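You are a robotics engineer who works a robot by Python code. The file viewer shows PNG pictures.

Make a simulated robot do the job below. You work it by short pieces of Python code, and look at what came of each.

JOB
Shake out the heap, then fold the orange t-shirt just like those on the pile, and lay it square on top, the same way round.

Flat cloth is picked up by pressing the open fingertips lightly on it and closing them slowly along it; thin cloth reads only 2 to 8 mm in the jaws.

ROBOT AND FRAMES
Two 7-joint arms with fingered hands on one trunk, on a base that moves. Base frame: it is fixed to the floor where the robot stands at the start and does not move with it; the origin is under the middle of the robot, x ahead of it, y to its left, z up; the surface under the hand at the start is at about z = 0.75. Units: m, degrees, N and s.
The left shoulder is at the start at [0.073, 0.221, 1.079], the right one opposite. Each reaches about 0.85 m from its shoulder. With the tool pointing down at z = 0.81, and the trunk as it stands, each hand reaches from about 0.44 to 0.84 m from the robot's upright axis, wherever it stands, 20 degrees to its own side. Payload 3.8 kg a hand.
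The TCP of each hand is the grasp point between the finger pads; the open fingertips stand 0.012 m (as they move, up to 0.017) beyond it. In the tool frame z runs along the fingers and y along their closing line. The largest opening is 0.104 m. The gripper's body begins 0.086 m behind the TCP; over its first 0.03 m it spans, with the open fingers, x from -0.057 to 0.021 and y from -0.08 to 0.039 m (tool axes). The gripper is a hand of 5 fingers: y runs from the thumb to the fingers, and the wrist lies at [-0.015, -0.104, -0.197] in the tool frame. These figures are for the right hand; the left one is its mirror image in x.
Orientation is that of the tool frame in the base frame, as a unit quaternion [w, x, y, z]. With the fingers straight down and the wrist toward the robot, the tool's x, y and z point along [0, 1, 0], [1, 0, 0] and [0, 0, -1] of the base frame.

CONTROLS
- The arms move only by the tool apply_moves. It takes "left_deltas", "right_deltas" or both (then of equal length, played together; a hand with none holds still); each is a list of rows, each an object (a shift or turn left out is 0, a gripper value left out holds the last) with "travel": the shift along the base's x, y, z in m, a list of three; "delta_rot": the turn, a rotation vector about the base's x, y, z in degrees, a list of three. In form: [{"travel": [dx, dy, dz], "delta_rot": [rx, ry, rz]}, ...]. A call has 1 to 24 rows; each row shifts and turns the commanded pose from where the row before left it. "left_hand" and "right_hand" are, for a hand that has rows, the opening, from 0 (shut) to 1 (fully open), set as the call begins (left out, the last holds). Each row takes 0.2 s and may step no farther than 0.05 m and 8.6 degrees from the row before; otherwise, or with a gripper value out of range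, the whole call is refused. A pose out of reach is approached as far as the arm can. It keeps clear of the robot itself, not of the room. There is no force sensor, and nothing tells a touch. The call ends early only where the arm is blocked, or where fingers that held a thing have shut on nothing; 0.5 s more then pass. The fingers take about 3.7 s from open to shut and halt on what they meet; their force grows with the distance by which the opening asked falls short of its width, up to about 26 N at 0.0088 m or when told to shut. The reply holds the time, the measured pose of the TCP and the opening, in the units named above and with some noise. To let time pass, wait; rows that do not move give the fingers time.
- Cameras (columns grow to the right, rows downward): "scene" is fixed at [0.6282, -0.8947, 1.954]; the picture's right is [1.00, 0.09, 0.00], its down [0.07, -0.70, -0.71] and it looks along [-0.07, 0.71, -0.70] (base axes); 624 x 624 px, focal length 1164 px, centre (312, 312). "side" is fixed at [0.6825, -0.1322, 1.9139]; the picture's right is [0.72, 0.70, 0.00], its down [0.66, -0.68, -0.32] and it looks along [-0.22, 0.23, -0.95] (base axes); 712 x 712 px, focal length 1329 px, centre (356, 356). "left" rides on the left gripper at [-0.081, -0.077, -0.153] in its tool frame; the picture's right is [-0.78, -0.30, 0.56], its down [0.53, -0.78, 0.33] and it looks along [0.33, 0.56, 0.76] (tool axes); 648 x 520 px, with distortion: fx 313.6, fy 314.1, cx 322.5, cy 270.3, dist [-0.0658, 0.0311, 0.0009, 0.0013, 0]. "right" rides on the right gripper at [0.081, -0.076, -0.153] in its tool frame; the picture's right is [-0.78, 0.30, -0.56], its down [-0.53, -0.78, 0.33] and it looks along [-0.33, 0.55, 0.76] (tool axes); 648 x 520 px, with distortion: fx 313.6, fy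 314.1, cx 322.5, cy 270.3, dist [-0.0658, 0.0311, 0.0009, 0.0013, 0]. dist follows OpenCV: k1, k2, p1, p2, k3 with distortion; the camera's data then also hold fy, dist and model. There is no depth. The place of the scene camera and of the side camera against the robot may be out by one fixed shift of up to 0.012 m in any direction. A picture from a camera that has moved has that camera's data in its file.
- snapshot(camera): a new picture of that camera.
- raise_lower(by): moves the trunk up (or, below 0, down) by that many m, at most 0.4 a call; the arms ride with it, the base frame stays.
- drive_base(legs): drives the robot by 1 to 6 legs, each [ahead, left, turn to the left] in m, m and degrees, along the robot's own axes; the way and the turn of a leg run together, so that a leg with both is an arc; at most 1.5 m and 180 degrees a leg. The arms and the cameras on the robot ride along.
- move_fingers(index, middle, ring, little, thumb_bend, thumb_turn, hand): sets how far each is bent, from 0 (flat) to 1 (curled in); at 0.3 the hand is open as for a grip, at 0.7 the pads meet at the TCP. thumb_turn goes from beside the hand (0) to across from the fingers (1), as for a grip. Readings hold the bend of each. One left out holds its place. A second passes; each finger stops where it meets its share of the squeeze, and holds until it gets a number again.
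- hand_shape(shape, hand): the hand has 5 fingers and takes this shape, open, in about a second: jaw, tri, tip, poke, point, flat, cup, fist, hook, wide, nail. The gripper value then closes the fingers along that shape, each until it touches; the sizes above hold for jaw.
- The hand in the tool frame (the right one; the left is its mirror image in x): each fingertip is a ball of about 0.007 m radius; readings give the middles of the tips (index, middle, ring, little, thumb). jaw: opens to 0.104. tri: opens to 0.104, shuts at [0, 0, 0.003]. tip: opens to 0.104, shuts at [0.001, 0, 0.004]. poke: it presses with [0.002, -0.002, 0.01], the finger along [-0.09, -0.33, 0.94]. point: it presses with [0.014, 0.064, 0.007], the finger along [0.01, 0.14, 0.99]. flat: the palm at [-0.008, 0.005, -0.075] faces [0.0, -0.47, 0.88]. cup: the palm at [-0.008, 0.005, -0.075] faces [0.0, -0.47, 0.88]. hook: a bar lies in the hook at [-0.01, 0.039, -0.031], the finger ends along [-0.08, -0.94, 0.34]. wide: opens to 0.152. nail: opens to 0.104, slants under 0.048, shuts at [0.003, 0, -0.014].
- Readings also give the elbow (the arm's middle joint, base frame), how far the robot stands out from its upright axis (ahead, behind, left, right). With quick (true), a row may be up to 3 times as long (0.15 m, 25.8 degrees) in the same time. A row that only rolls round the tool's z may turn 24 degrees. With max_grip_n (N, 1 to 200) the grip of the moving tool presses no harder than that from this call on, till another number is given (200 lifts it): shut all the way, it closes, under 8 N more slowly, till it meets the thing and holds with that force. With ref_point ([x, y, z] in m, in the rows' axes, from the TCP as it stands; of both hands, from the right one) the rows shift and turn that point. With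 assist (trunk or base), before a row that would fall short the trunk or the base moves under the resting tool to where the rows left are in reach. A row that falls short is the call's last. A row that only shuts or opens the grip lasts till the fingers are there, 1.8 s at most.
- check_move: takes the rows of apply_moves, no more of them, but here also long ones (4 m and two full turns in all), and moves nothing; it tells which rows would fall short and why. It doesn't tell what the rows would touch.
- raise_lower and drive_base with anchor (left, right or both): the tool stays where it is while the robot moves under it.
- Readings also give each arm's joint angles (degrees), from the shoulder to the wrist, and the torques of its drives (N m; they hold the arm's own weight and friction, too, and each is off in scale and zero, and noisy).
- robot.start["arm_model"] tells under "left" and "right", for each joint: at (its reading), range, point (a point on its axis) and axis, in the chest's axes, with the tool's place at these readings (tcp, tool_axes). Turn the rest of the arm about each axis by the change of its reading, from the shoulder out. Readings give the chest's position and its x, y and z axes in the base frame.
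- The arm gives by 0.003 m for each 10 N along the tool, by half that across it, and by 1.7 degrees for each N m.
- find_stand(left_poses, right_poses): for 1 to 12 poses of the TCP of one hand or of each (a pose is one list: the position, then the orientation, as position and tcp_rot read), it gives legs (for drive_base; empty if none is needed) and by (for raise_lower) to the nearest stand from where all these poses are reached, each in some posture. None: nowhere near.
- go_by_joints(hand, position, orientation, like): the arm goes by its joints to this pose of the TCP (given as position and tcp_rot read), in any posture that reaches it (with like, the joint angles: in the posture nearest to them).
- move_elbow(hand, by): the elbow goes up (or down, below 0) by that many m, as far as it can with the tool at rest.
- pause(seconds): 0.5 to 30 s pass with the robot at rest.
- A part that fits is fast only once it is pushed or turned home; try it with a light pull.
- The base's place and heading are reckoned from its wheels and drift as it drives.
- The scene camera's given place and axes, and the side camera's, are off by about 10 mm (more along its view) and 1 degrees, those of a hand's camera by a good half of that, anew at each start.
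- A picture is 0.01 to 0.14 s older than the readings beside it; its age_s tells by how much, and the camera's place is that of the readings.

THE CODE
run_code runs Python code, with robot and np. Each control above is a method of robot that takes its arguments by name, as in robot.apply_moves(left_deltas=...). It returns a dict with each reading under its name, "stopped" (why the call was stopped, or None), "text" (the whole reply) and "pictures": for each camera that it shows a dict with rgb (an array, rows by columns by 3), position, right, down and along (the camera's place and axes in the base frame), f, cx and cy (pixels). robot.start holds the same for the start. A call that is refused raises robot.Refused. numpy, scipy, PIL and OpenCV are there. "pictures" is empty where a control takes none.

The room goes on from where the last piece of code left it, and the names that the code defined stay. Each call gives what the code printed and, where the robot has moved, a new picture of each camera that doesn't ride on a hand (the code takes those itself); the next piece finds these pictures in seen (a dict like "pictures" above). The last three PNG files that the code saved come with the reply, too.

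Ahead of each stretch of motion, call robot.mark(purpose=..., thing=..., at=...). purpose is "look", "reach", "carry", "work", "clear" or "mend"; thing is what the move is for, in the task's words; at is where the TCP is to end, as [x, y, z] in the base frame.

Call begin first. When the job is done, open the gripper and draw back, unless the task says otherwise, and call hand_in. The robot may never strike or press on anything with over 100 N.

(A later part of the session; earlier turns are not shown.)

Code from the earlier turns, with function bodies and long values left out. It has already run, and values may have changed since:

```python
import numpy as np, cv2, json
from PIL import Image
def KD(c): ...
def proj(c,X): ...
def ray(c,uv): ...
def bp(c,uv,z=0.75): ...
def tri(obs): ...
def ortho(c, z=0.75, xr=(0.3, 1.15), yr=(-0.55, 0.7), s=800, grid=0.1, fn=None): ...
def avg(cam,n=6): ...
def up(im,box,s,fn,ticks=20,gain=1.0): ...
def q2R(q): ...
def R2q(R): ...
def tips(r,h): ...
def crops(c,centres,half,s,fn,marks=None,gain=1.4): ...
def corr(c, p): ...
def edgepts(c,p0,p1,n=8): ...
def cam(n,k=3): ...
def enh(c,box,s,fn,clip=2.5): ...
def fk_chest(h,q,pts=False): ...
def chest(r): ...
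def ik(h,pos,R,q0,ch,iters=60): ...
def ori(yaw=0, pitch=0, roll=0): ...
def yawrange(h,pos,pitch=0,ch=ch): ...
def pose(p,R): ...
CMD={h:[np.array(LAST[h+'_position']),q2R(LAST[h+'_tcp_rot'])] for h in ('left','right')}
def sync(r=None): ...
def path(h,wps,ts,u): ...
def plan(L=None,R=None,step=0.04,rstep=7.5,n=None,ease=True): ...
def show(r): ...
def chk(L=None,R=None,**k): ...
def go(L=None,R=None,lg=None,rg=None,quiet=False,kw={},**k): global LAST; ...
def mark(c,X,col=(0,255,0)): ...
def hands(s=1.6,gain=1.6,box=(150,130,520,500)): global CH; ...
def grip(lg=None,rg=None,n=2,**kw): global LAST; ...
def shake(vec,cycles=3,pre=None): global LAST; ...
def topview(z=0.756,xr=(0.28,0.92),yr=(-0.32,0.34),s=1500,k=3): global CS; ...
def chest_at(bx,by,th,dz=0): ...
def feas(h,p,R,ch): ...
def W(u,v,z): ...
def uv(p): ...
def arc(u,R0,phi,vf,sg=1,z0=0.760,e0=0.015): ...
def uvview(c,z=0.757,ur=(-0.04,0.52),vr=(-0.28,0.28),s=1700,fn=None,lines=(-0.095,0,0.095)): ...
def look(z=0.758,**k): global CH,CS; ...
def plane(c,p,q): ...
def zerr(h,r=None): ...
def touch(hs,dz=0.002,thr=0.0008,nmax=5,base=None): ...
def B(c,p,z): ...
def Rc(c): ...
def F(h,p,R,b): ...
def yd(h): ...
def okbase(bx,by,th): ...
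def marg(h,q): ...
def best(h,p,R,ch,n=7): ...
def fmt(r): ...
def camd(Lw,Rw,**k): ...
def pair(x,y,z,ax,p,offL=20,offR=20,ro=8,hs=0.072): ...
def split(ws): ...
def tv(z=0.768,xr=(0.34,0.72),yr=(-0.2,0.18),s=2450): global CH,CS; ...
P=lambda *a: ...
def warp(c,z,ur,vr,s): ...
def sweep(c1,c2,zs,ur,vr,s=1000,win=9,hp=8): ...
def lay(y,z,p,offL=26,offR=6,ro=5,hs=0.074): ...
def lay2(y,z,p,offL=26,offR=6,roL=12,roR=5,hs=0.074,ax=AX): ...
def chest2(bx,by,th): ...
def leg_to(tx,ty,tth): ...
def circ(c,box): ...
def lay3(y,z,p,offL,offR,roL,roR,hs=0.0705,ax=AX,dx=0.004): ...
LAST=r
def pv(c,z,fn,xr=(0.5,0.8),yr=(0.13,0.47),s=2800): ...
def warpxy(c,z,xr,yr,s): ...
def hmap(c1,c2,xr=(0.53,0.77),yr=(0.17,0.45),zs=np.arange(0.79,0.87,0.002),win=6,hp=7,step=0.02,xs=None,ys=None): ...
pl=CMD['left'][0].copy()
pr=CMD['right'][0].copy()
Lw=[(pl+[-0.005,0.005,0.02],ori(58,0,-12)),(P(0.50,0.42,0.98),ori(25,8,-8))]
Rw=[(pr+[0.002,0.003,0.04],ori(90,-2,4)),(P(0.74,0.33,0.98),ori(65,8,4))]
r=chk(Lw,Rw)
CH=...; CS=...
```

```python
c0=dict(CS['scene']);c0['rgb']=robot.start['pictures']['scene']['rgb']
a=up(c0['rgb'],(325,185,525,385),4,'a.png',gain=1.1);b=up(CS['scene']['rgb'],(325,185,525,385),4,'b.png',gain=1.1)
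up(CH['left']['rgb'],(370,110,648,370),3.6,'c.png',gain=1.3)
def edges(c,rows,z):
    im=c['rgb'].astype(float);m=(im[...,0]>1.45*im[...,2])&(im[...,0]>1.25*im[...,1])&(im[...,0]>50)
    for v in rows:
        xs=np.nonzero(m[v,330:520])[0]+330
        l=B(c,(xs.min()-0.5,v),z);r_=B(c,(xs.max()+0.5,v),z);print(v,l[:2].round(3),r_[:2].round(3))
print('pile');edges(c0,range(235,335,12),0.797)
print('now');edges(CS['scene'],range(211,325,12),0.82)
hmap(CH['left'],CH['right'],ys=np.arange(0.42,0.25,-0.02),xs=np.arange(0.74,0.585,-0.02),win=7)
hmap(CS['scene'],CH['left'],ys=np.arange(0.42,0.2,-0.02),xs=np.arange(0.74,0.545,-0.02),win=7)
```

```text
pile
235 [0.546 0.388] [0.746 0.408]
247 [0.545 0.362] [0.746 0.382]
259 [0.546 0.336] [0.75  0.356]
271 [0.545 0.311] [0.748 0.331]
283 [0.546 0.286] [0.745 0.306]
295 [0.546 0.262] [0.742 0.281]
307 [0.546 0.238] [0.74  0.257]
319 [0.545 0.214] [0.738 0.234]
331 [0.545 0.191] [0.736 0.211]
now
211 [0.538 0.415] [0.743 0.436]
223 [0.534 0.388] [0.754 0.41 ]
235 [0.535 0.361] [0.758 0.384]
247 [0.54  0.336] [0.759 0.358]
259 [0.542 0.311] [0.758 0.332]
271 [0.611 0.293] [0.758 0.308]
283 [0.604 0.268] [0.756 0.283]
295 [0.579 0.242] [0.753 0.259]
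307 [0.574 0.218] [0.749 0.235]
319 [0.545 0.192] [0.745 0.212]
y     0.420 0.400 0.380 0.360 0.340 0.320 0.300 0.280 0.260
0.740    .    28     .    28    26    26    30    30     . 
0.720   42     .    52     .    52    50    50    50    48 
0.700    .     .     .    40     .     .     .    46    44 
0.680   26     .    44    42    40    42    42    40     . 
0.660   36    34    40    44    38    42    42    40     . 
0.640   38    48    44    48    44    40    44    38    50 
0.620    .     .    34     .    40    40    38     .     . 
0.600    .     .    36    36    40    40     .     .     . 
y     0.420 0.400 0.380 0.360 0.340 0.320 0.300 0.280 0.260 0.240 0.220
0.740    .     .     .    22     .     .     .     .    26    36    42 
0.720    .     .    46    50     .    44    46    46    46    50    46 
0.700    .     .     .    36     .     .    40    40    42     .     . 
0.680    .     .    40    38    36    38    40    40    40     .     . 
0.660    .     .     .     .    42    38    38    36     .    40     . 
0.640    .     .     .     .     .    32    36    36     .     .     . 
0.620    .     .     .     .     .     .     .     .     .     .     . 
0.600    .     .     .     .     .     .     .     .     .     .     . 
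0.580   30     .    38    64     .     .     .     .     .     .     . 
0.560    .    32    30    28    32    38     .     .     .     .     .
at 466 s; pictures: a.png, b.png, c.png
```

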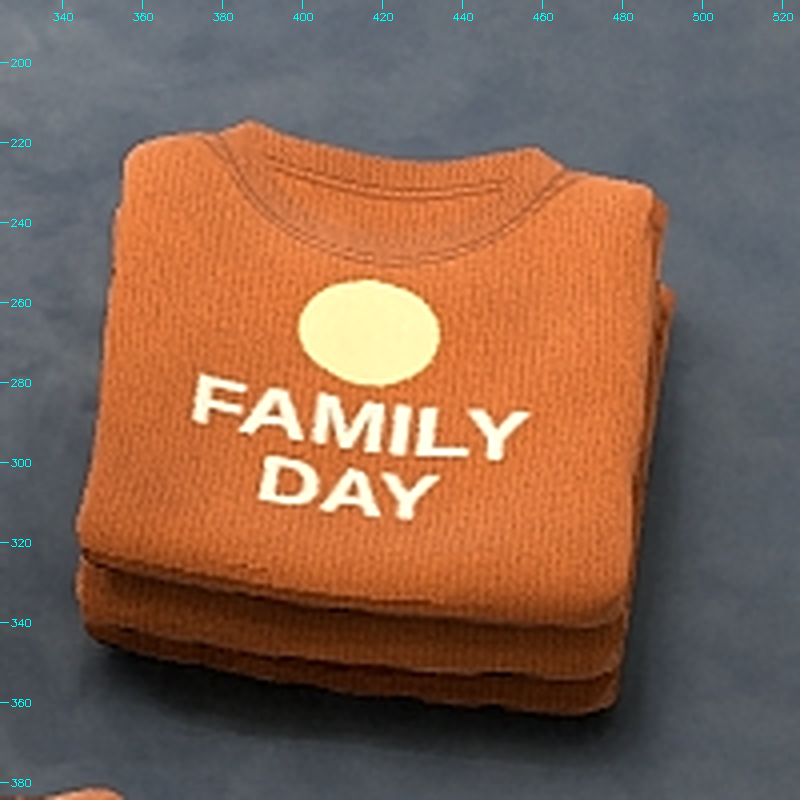

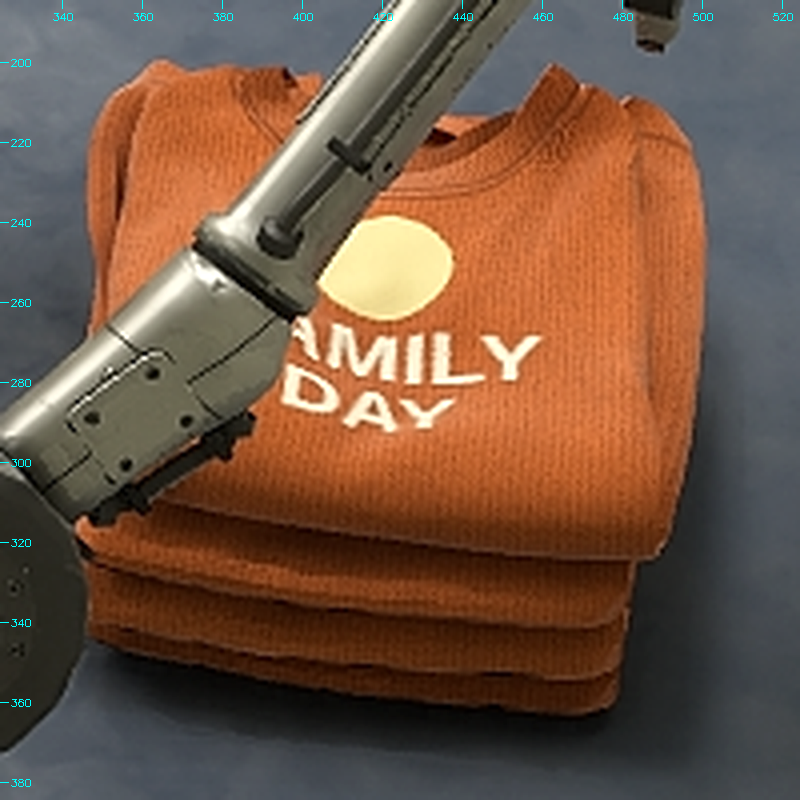

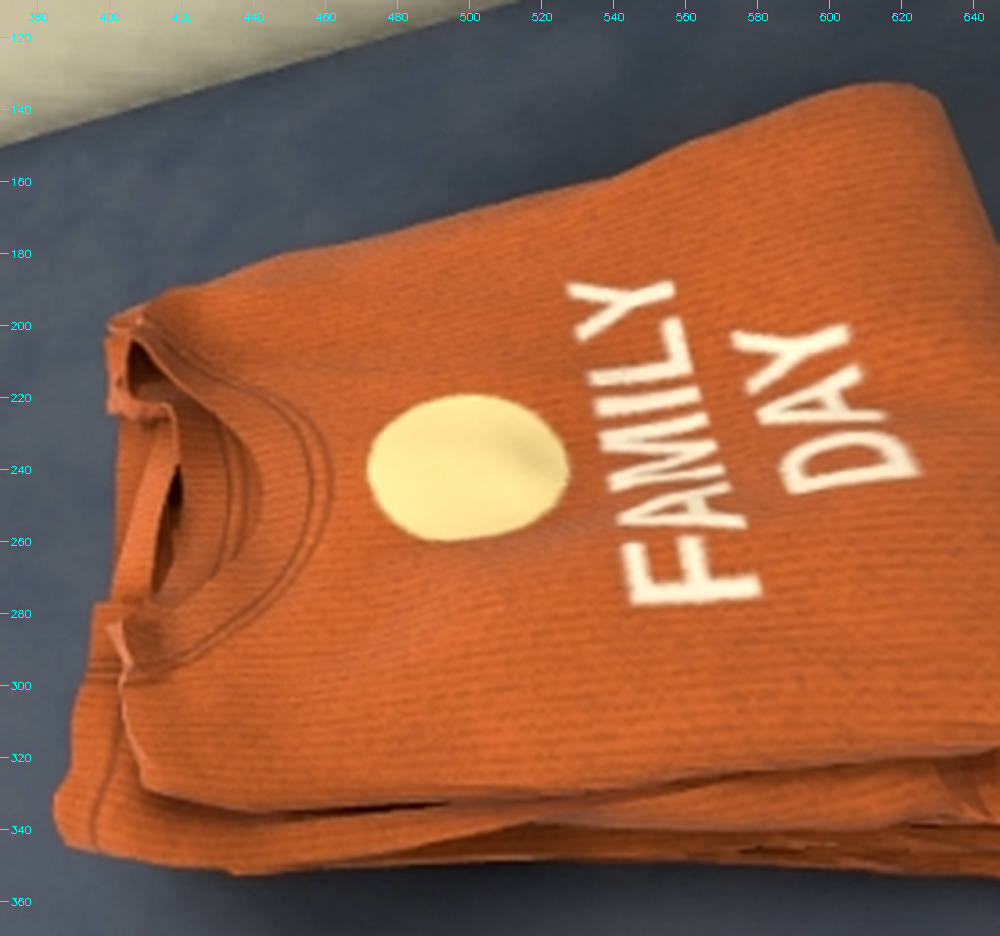

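```python
RL=ori(0,10,-6);RR=ori(2,-25,6)
def tcp_for(h,tip,R):
    off=np.array([0.011 if h=='left' else -0.011,0.059,0.004]);return np.array(tip)-R@off
pL0=tcp_for('left',(0.517,0.375,0.816),RL);pR0=tcp_for('right',(0.776,0.368,0.813),RR)
print(pL0,pR0)
Lw=[(pL0+[-0.003,0.005,0.06],RL),(pL0,RL),(pL0+[0.028,0,0],RL)]
Rw=[(pR0+[0.003,-0.003,0.06],RR),(pR0,RR),(pR0-[0.028,0,0],RR)]
print(camd(Lw,Rw).round(3));r=chk(Lw,Rw)
ch=(np.array(LAST['chest position']),np.array(LAST['chest axes']).T)
for h,w in (('left',Lw),('right',Rw)):
    q=LAST[h+'_joint angles']
    for p,R in w:
        q,e,el=ik(h,p,R,q,ch,100);print(h,q.round(0),round(e,4),el.round(3),'wrist',(p+R@[0.015 if h=='left' else -0.015,-0.104,-0.197]).round(3),'cam',(p+R@[-0.081 if h=='left' else 0.081,-0.077,-0.153]).round(3))
```

```text
[0.45800589 0.36447837 0.81080475] [0.72435904 0.3767247  0.84258193]
[0.207 0.215 0.227 0.244 0.266 0.291 0.318 0.345 0.371 0.394 0.402 0.399
 0.348]
12 rows: every row is in reach
left fingertips at the last pose, as now bent (base frame): [[0.525, 0.358, 0.814], [0.525, 0.375, 0.812], [0.526, 0.392, 0.813], [0.527, 0.408, 0.825], [0.449, 0.364, 0.801]]
right fingertips at the last pose, as now bent (base frame): [[0.729, 0.385, 0.822], [0.729, 0.367, 0.821], [0.731, 0.351, 0.823], [0.738, 0.336, 0.831], [0.66, 0.377, 0.855]]
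left [ 50.  38. -64. 126.  30. -64.  43.] 0.0 [0.051 0.586 0.978] wrist [0.319 0.405 1.044] cam [0.351 0.305 1.016]
left [ 44.  37. -68. 120.  23. -57.  43.] 0.0001 [0.042 0.572 0.959] wrist [0.322 0.4   0.984] cam [0.354 0.3   0.956]
left [ 47.  33. -68. 115.  25. -57.  41.] 0.0 [0.066 0.565 0.958] wrist [0.35  0.4   0.984] cam [0.382 0.3   0.956]
right [  64.   11.  -20.   61.   19. -102.   48.] 0.0 [0.501 0.112 1.017] wrist [0.716 0.338 1.123] cam [0.723 0.438 1.081]
right [ 60.  11. -21.  59.  18. -95.  48.] 0.0001 [0.49  0.108 0.996] wrist [0.713 0.341 1.063] cam [0.72  0.441 1.021]
right [ 55.  11. -21.  68.  18. -98.  51.] 0.0 [0.48  0.098 0.977] wrist [0.685 0.341 1.063] cam [0.692 0.441 1.021]
at 466 s; pictures: scene, side
```

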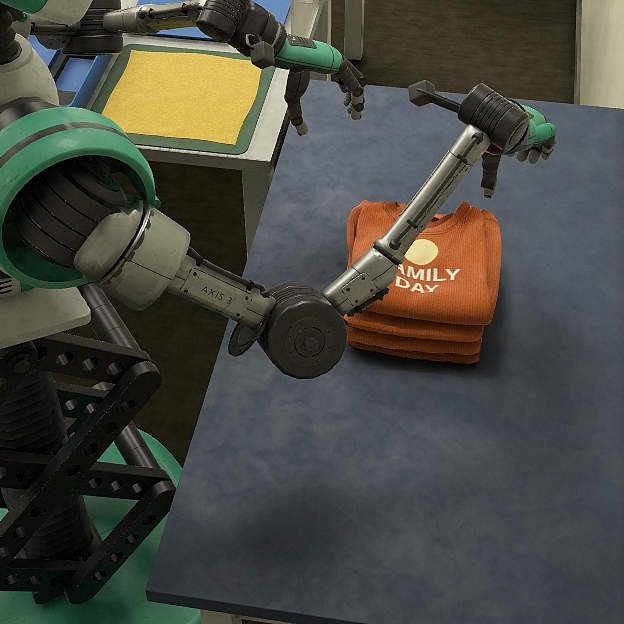

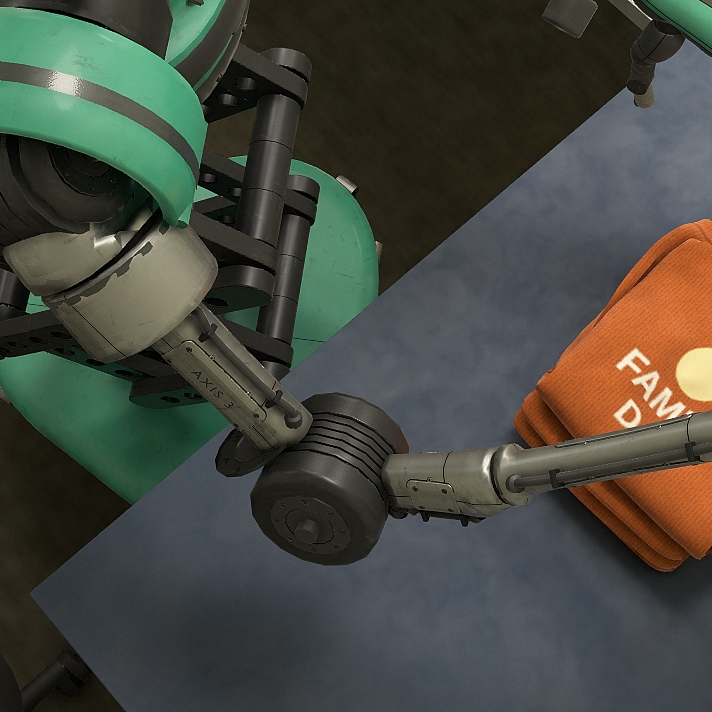

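```python
robot.mark(purpose='work',thing='folded orange t-shirt (square its sides with the pile)',at=(pR0-[0.028,0,0]).tolist())
go(Lw[:2],Rw[:2],lg=1.0,rg=1.0)
for h in ('left','right'): print(h,np.round(tips(LAST,h),3).tolist())
CH={h:cam(h,2) for h in ('left','right')};CS={n:cam(n,3) for n in ('scene','side')}
up(CS['scene']['rgb'],(290,150,560,385),3.6,'a.png',gain=1.1)
Image.fromarray(np.clip(np.hstack([CH['left']['rgb'],CH['right']['rgb']])*1.3,0,255).astype(np.uint8)).save('c.png')
```

```text
t=469.5 stop=None
 left: [0.458, 0.3635, 0.8101] err [-0.  -1.  -0.7] 0.3deg gap 0.0968 bend [0.31, 0.3, 0.3, 0.33, 0.35, 0.97] elbow [0.0421, 0.5721, 0.9601]
    q [44.4, 37.0, -67.7, 120.2, 23.0, -56.6, 43.0] tq [8.57, 0.69, 7.04, 5.13, -0.57, 0.59, 0.06]
 right: [0.7235, 0.3773, 0.8426] err [-0.9  0.6  0. ] 0.3deg gap 0.0952 bend [0.31, 0.3, 0.3, 0.31, 0.34, 0.97] elbow [0.4958, 0.1021, 1.0011]
    q [60.6, 12.7, -24.7, 58.7, 22.2, -93.7, 50.3] tq [18.6, 0.3, 2.99, 5.64, -0.23, 0.51, -0.07]
left [[0.514, 0.358, 0.818], [0.518, 0.373, 0.816], [0.517, 0.391, 0.818], [0.508, 0.408, 0.832], [0.399, 0.363, 0.799]]
right [[0.774, 0.387, 0.816], [0.775, 0.368, 0.813], [0.777, 0.351, 0.814], [0.783, 0.335, 0.833], [0.669, 0.376, 0.867]]
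at 476 s; pictures: scene, side, a.png, c.png
```

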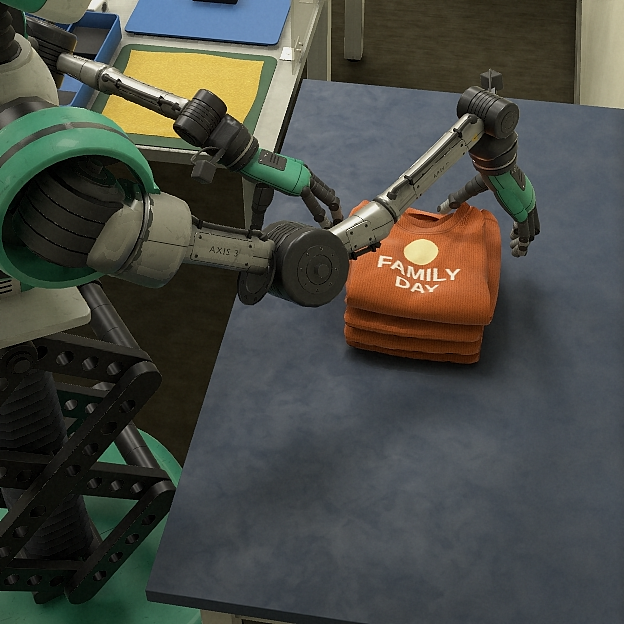

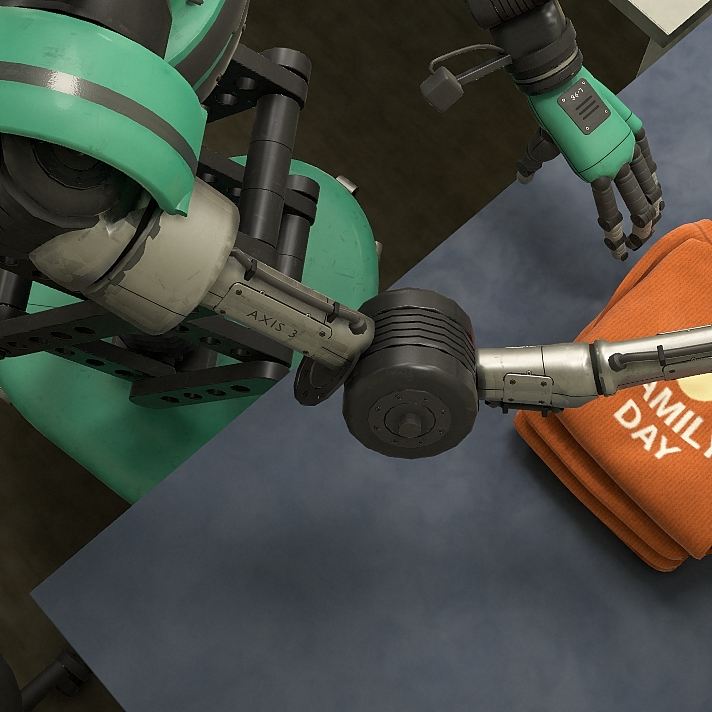

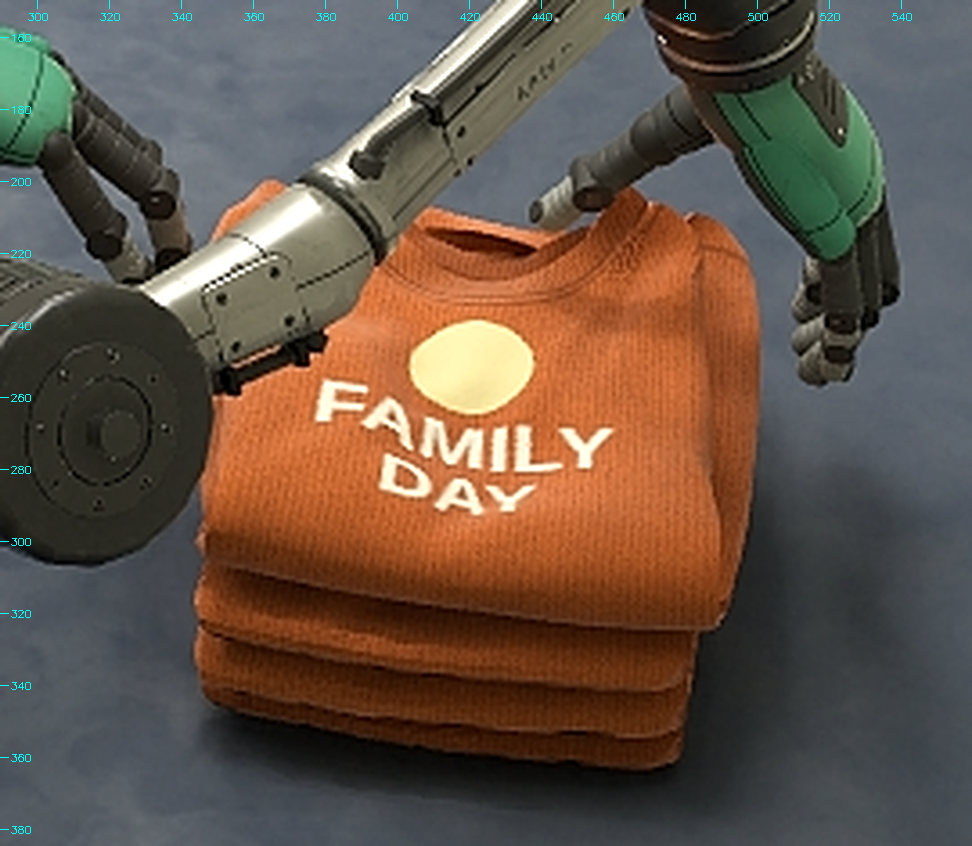

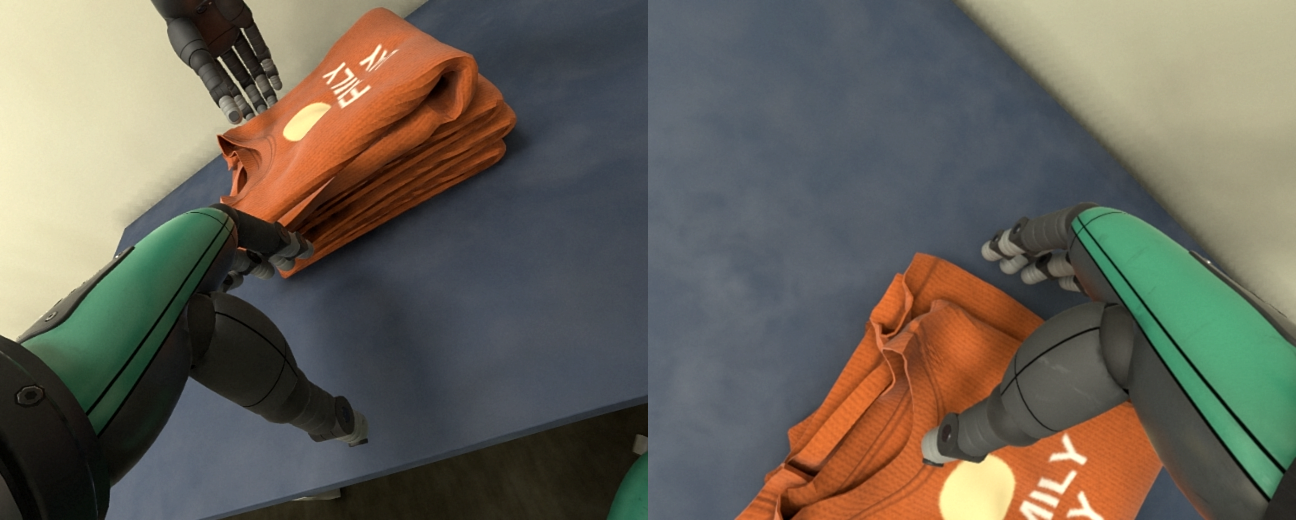

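```python
up(cam('left',5)['rgb'],(200,0,530,290),3.3,'b.png',gain=1.5)
go(L=[(pL0+[0.029,0,0.001],None)],R=[(pR0+[-0.028,0,0.002],None)],n=5)
c1=cam('scene',3);up(c1['rgb'],(290,150,560,385),3.6,'a.png',gain=1.1)
go(L=[(pL0+[0.004,0,0.004],None)],R=[(pR0+[-0.003,0,0.004],None)],n=3,quiet=True)
CH={h:cam(h,2) for h in ('left','right')};CS={n:cam(n,3) for n in ('scene','side')}
up(CS['scene']['rgb'],(290,150,560,385),3.6,'c.png',gain=1.1)
edges(CS['scene'],range(211,325,12),0.82)
```

```text
t=482.5 stop=None
 left: [0.4871, 0.3652, 0.8121] err [0.1 0.7 0.3] 0.2deg gap 0.0961 bend [0.31, 0.32, 0.3, 0.31, 0.35, 0.97] elbow [0.066, 0.5649, 0.9579]
    q [47.0, 32.4, -67.4, 114.4, 24.9, -56.6, 41.2] tq [8.81, -0.47, 6.96, 5.01, -0.54, 0.9, 0.06]
 right: [0.6962, 0.3769, 0.8445] err [-0.2  0.2 -0.1] 0.3deg gap 0.0956 bend [0.31, 0.3, 0.3, 0.31, 0.34, 0.97] elbow [0.4871, 0.0909, 0.983]
    q [56.1, 13.4, -24.7, 67.9, 21.8, -97.6, 53.5] tq [18.24, -0.65, 3.3, 4.79, 0.04, 0.28, -0.17]
211 [0.526 0.414] [0.743 0.436]
223 [0.601 0.394] [0.756 0.41 ]
235 [0.592 0.367] [0.758 0.384]
247 [0.557 0.338] [0.761 0.358]
259 [0.555 0.312] [0.759 0.333]
271 [0.544 0.286] [0.759 0.308]
283 [0.543 0.262] [0.757 0.283]
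295 [0.545 0.238] [0.754 0.259]
307 [0.547 0.215] [0.752 0.236]
319 [0.546 0.192] [0.747 0.212]
at 492 s; pictures: scene, side, b.png, a.png, c.png
```

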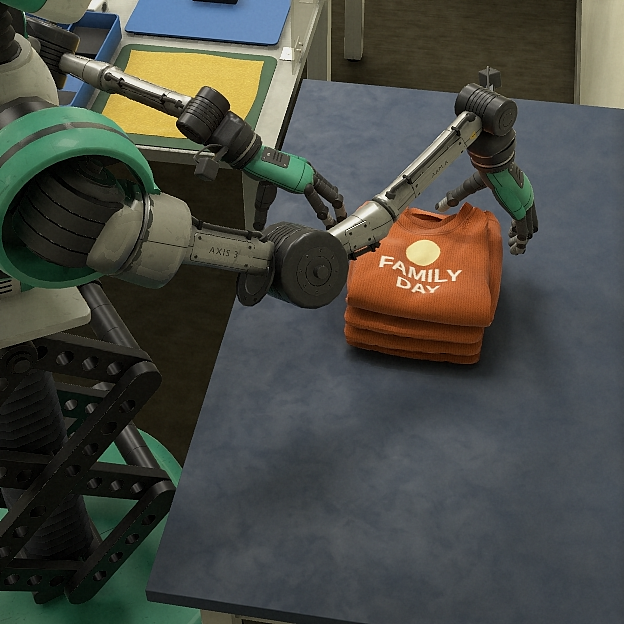

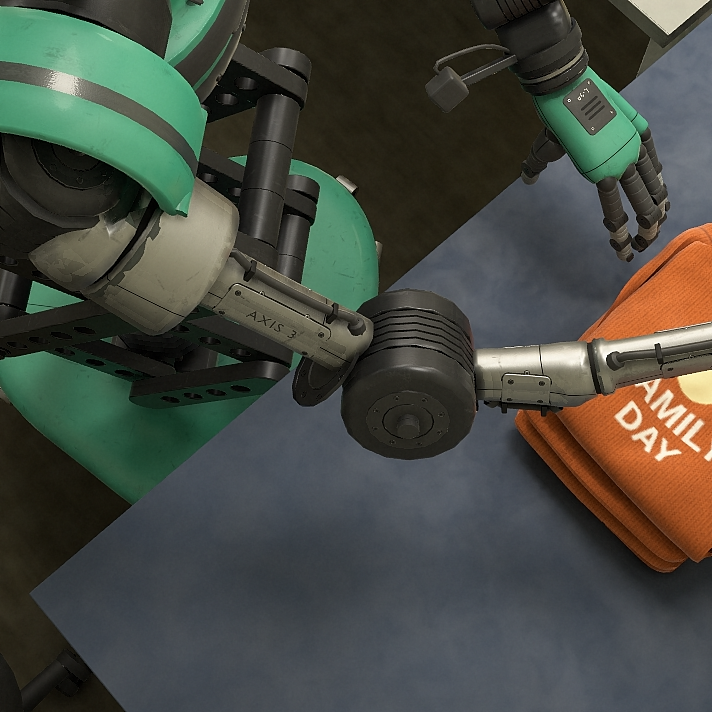

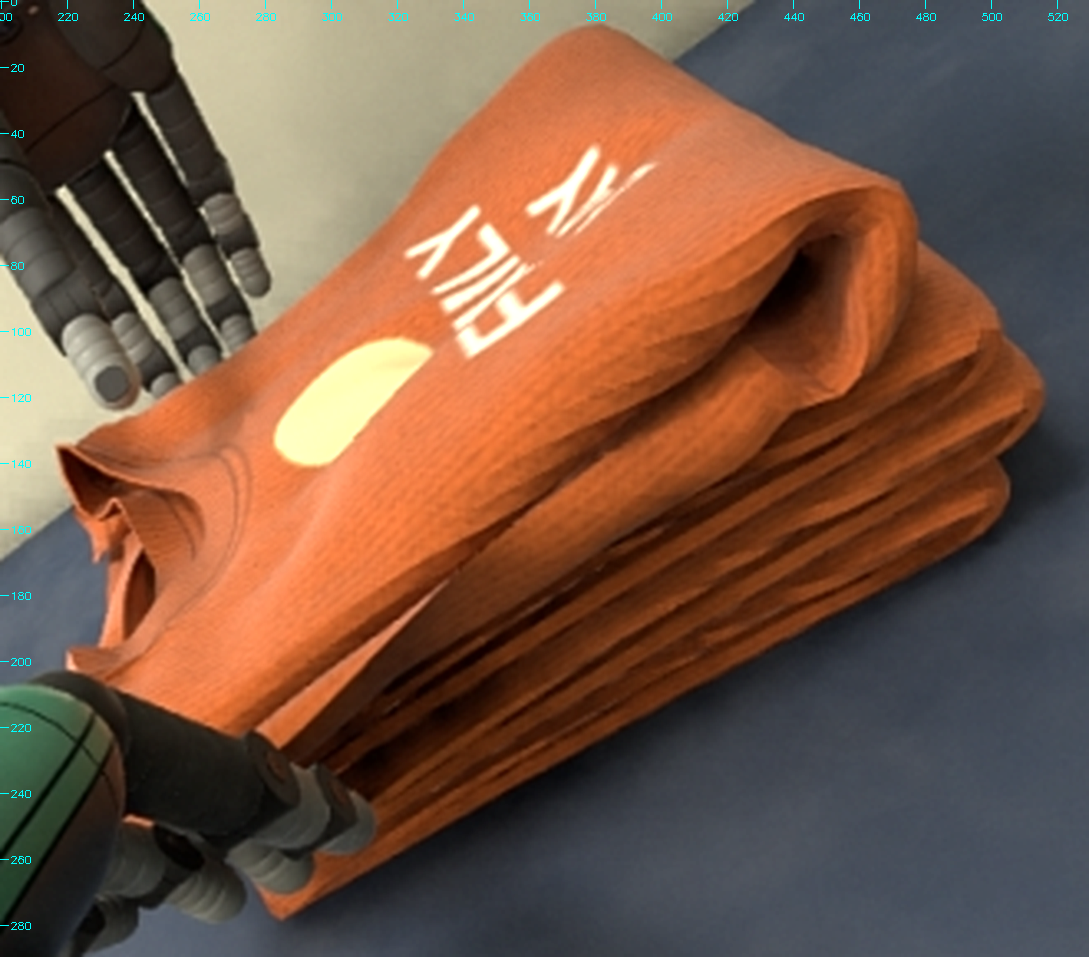

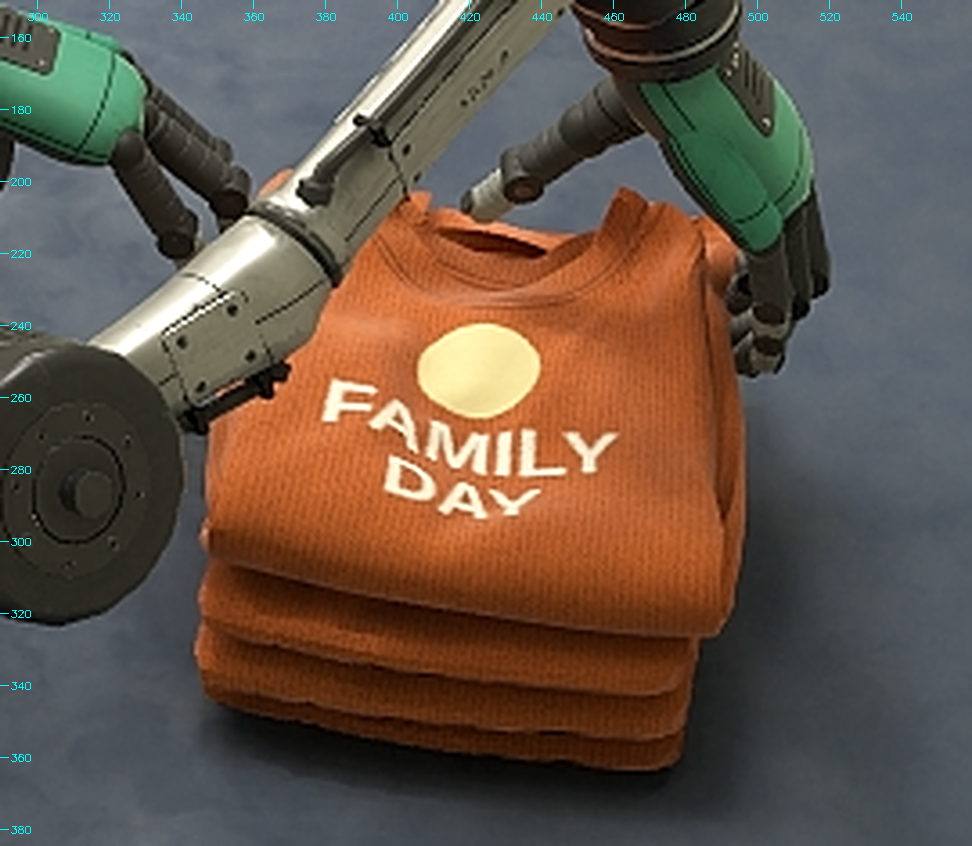

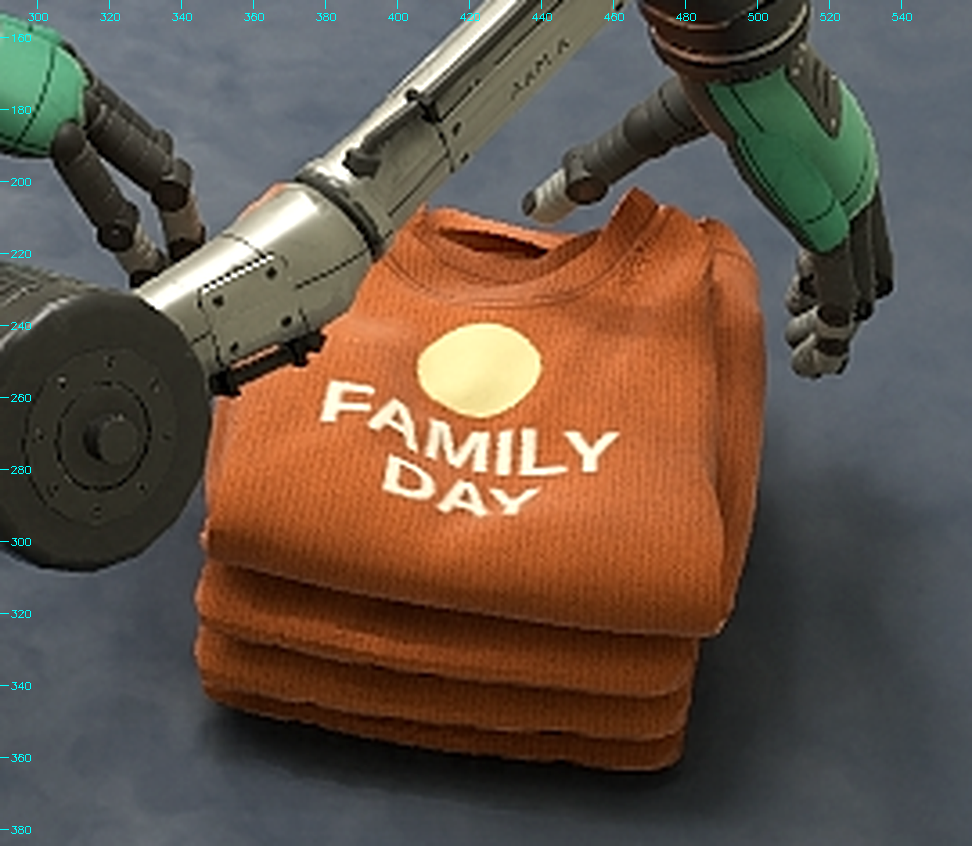

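```python
def foldtop():
    global CS,CH
    CH={h:cam(h,3) for h in ('left','right')};CS={n:cam(n,5) for n in ('scene','side')}
    hmap(CS['scene'],CS['side'],ys=np.arange(0.30,0.195,-0.02),xs=np.arange(0.73,0.555,-0.02),win=8)
foldtop();pv(CS['side'],0.82,'a.png')
RL2=ori(6,10,-6);RR2=ori(4,-18,6)
pL1=tcp_for('left',(0.566,0.236,0.832),RL2);pR1=tcp_for('right',(0.728,0.228,0.831),RR2)
pl=CMD['left'][0].copy();pr=CMD['right'][0].copy()
Lw=[(pl+[0.002,-0.02,0.05],RL),(pL1+[-0.004,0.012,0.045],RL2),(pL1,RL2)]
Rw=[(pr+[0.0,-0.02,0.06],RR),(pR1+[0.004,0.012,0.05],RR2),(pR1,RR2)]
print(camd(Lw,Rw).round(3));r=chk(Lw,Rw)
for h,w in (('left',Lw),('right',Rw)):
    q=LAST[h+'_joint angles']
    for p,R in w:
        q,e,el=ik(h,p,R,q,ch,100);print(h,q.round(0),round(e,4),el.round(3),'wrist',(p+R@[0.015 if h=='left' else -0.015,-0.104,-0.197]).round(3),'cam',(p+R@[-0.081 if h=='left' else 0.081,-0.077,-0.153]).round(3))
```

```text
y     0.300 0.280 0.260 0.240 0.220 0.200
0.730    .     .     .     .     .    22 
0.710    .     .     .     .    48    22 
0.690    .     .    38     .    46    20 
0.670   36    36    36    38    42    20 
0.650   34    34    36    38    40    20 
0.630    .    36    42    44    44    20 
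0.610    .     .     .    48    48    20 
0.590    .     .     .     .     .    12 
0.570    .     .     .     .     .     . 
[0.392 0.393 0.392 0.369 0.329 0.297 0.288 0.286]
7 rows: every row is in reach
left fingertips at the last pose, as now bent (base frame): [[0.566, 0.219, 0.834], [0.567, 0.236, 0.832], [0.564, 0.253, 0.834], [0.557, 0.269, 0.849], [0.45, 0.213, 0.815]]
right fingertips at the last pose, as now bent (base frame): [[0.727, 0.246, 0.833], [0.728, 0.229, 0.83], [0.731, 0.212, 0.831], [0.735, 0.195, 0.851], [0.616, 0.232, 0.871]]
left [ 49.  33. -65. 124.  26. -67.  44.] 0.0001 [0.069 0.571 0.965] wrist [0.328 0.38  1.038] cam [0.36 0.28 1.01]
left [ 50.   9. -73. 114.  11. -81.  56.] 0.0 [0.159 0.487 0.941] wrist [0.365 0.252 1.045] cam [0.408 0.156 1.017]
left [ 47.   8. -77. 109.   6. -75.  58.] 0.0 [0.151 0.477 0.93 ] wrist [0.369 0.24  1.   ] cam [0.412 0.144 0.972]
right [  62.   16.  -22.   68.   24. -104.   50.] 0.0001 [0.507 0.09  1.01 ] wrist [0.71  0.321 1.127] cam [0.717 0.421 1.085]
right [  39.   31.  -14.  104.   28. -109.   52.] 0.0002 [ 0.479 -0.023  0.951] wrist [0.641 0.209 1.121] cam [0.649 0.309 1.081]
right [  32.   32.  -13.  105.   27. -103.   52.] 0.0 [ 0.459 -0.045  0.935] wrist [0.637 0.197 1.071] cam [0.645 0.297 1.031]
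at 505 s; pictures: scene, side, a.png
```

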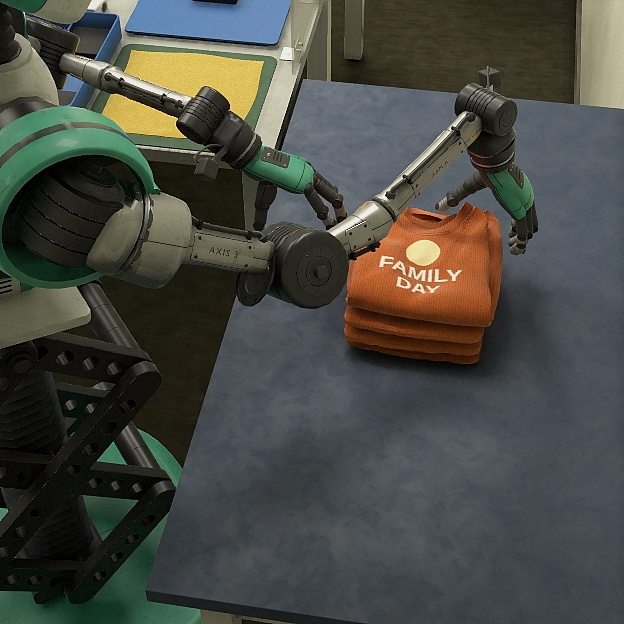

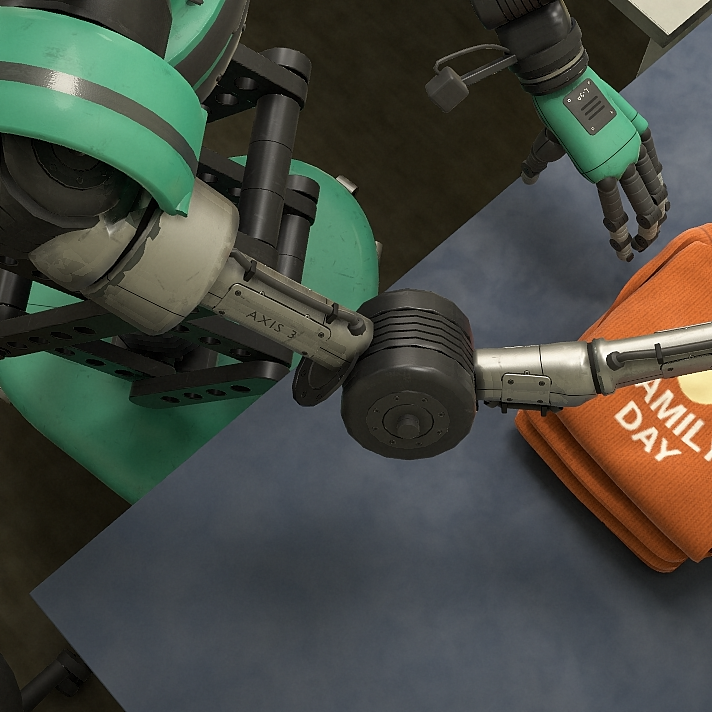

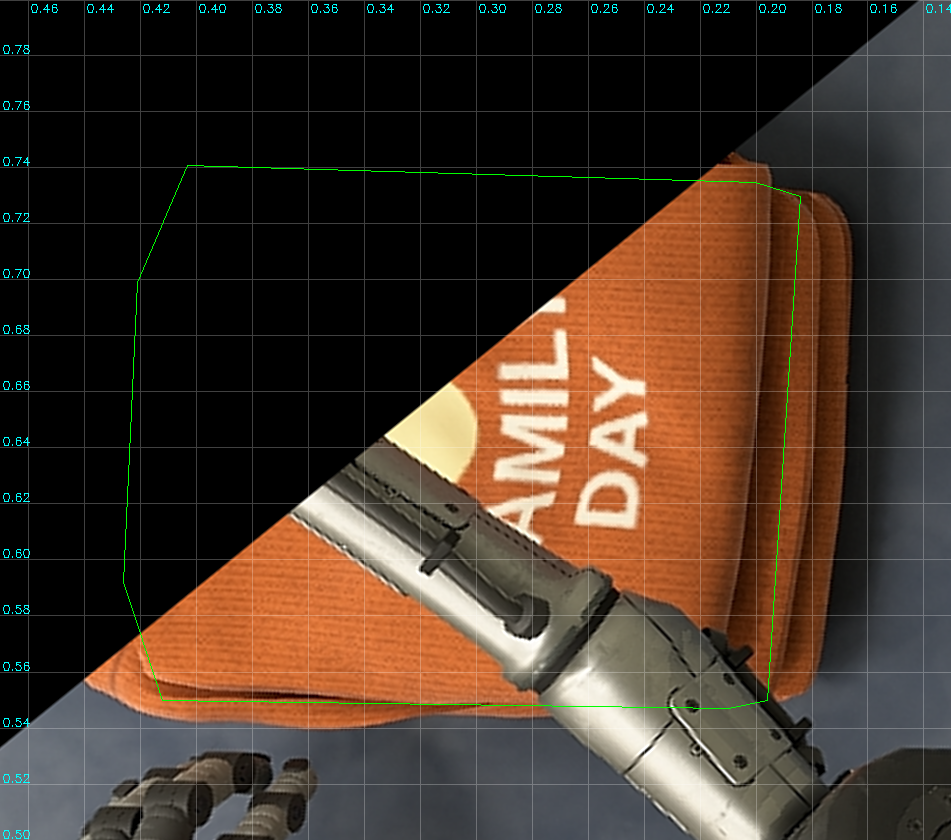

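```python
robot.mark(purpose='work',thing='folded orange t-shirt (pat the fold flat)',at=pR1.tolist())
Lw[-1]=(pL1-[0,0,0.004],RL2);Rw[-1]=(pR1-[0,0,0.005],RR2)
go(Lw,Rw,step=0.025)
up(cam('scene',3)['rgb'],(290,150,560,385),3.6,'a.png',gain=1.1)
robot.mark(purpose='clear',thing='folded orange t-shirt on the pile',at=(pR1+[0,0,0.06]).tolist())
go(L=[(pL1+[-0.005,0,0.055],RL2)],R=[(pR1+[0,0,0.055],ori(8,-12,6))],n=4)
foldtop();pv(CS['side'],0.82,'b.png')
Image.fromarray(np.clip(np.hstack([CH['left']['rgb'],CH['right']['rgb']])*1.3,0,255).astype(np.uint8)).save('c.png')
```

```text
t=508.5 stop=None
 left: [0.5087, 0.2198, 0.8248] err [0.3 0.4 2. ] 0.5deg gap 0.0968 bend [0.3, 0.29, 0.3, 0.31, 0.35, 0.97] elbow [0.149, 0.4779, 0.929]
    q [46.6, 8.3, -77.3, 108.6, 5.0, -74.1, 58.4] tq [6.57, -4.04, 4.53, 3.9, -0.15, 0.03, 0.06]
 right: [0.6721, 0.2355, 0.8494] err [-0.8  0.8  0.3] 0.4deg gap 0.0952 bend [0.31, 0.3, 0.3, 0.31, 0.34, 0.97] elbow [0.4569, -0.0451, 0.9328]
    q [31.2, 31.6, -13.0, 104.5, 26.3, -101.9, 51.6] tq [12.04, 3.5, 4.01, 4.84, -0.12, 0.32, -0.08]
t=511.9 stop=None
 left: [0.5037, 0.2198, 0.8816] err [ 0.3  0.4 -0.2] 0.2deg gap 0.0972 bend [0.3, 0.3, 0.3, 0.31, 0.35, 0.97] elbow [0.1672, 0.48, 0.9429]
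    q [50.5, 6.6, -73.6, 113.9, 10.4, -82.7, 56.6] tq [9.06, -5.04, 6.66, 4.68, -0.66, 0.48, -0.03]
 right: [0.6728, 0.2355, 0.9091] err [-0.1  0.8 -0. ] 0.4deg gap 0.0954 bend [0.31, 0.3, 0.3, 0.31, 0.34, 0.97] elbow [0.4708, -0.046, 0.946]
    q [34.7, 33.6, -12.2, 111.2, 27.3, -105.8, 49.1] tq [13.58, 4.44, 4.6, 4.29, -0.19, 0.6, -0.14]
y     0.300 0.280 0.260 0.240 0.220 0.200
0.730    .     .     .     .     .    26 
0.710    .     .     .     .     .    20 
0.690    .     .     .     .     .    20 
0.670    .     .     .     .     .    20 
0.650    .     .     .     .    40    22 
0.630    .     .     .     .    42    22 
0.610    .     .     .     .    44    20 
0.590    .     .     .     .     .    20 
0.570    .     .     .     .     .     .
at 521 s; pictures: scene, side, a.png, b.png, c.png
```

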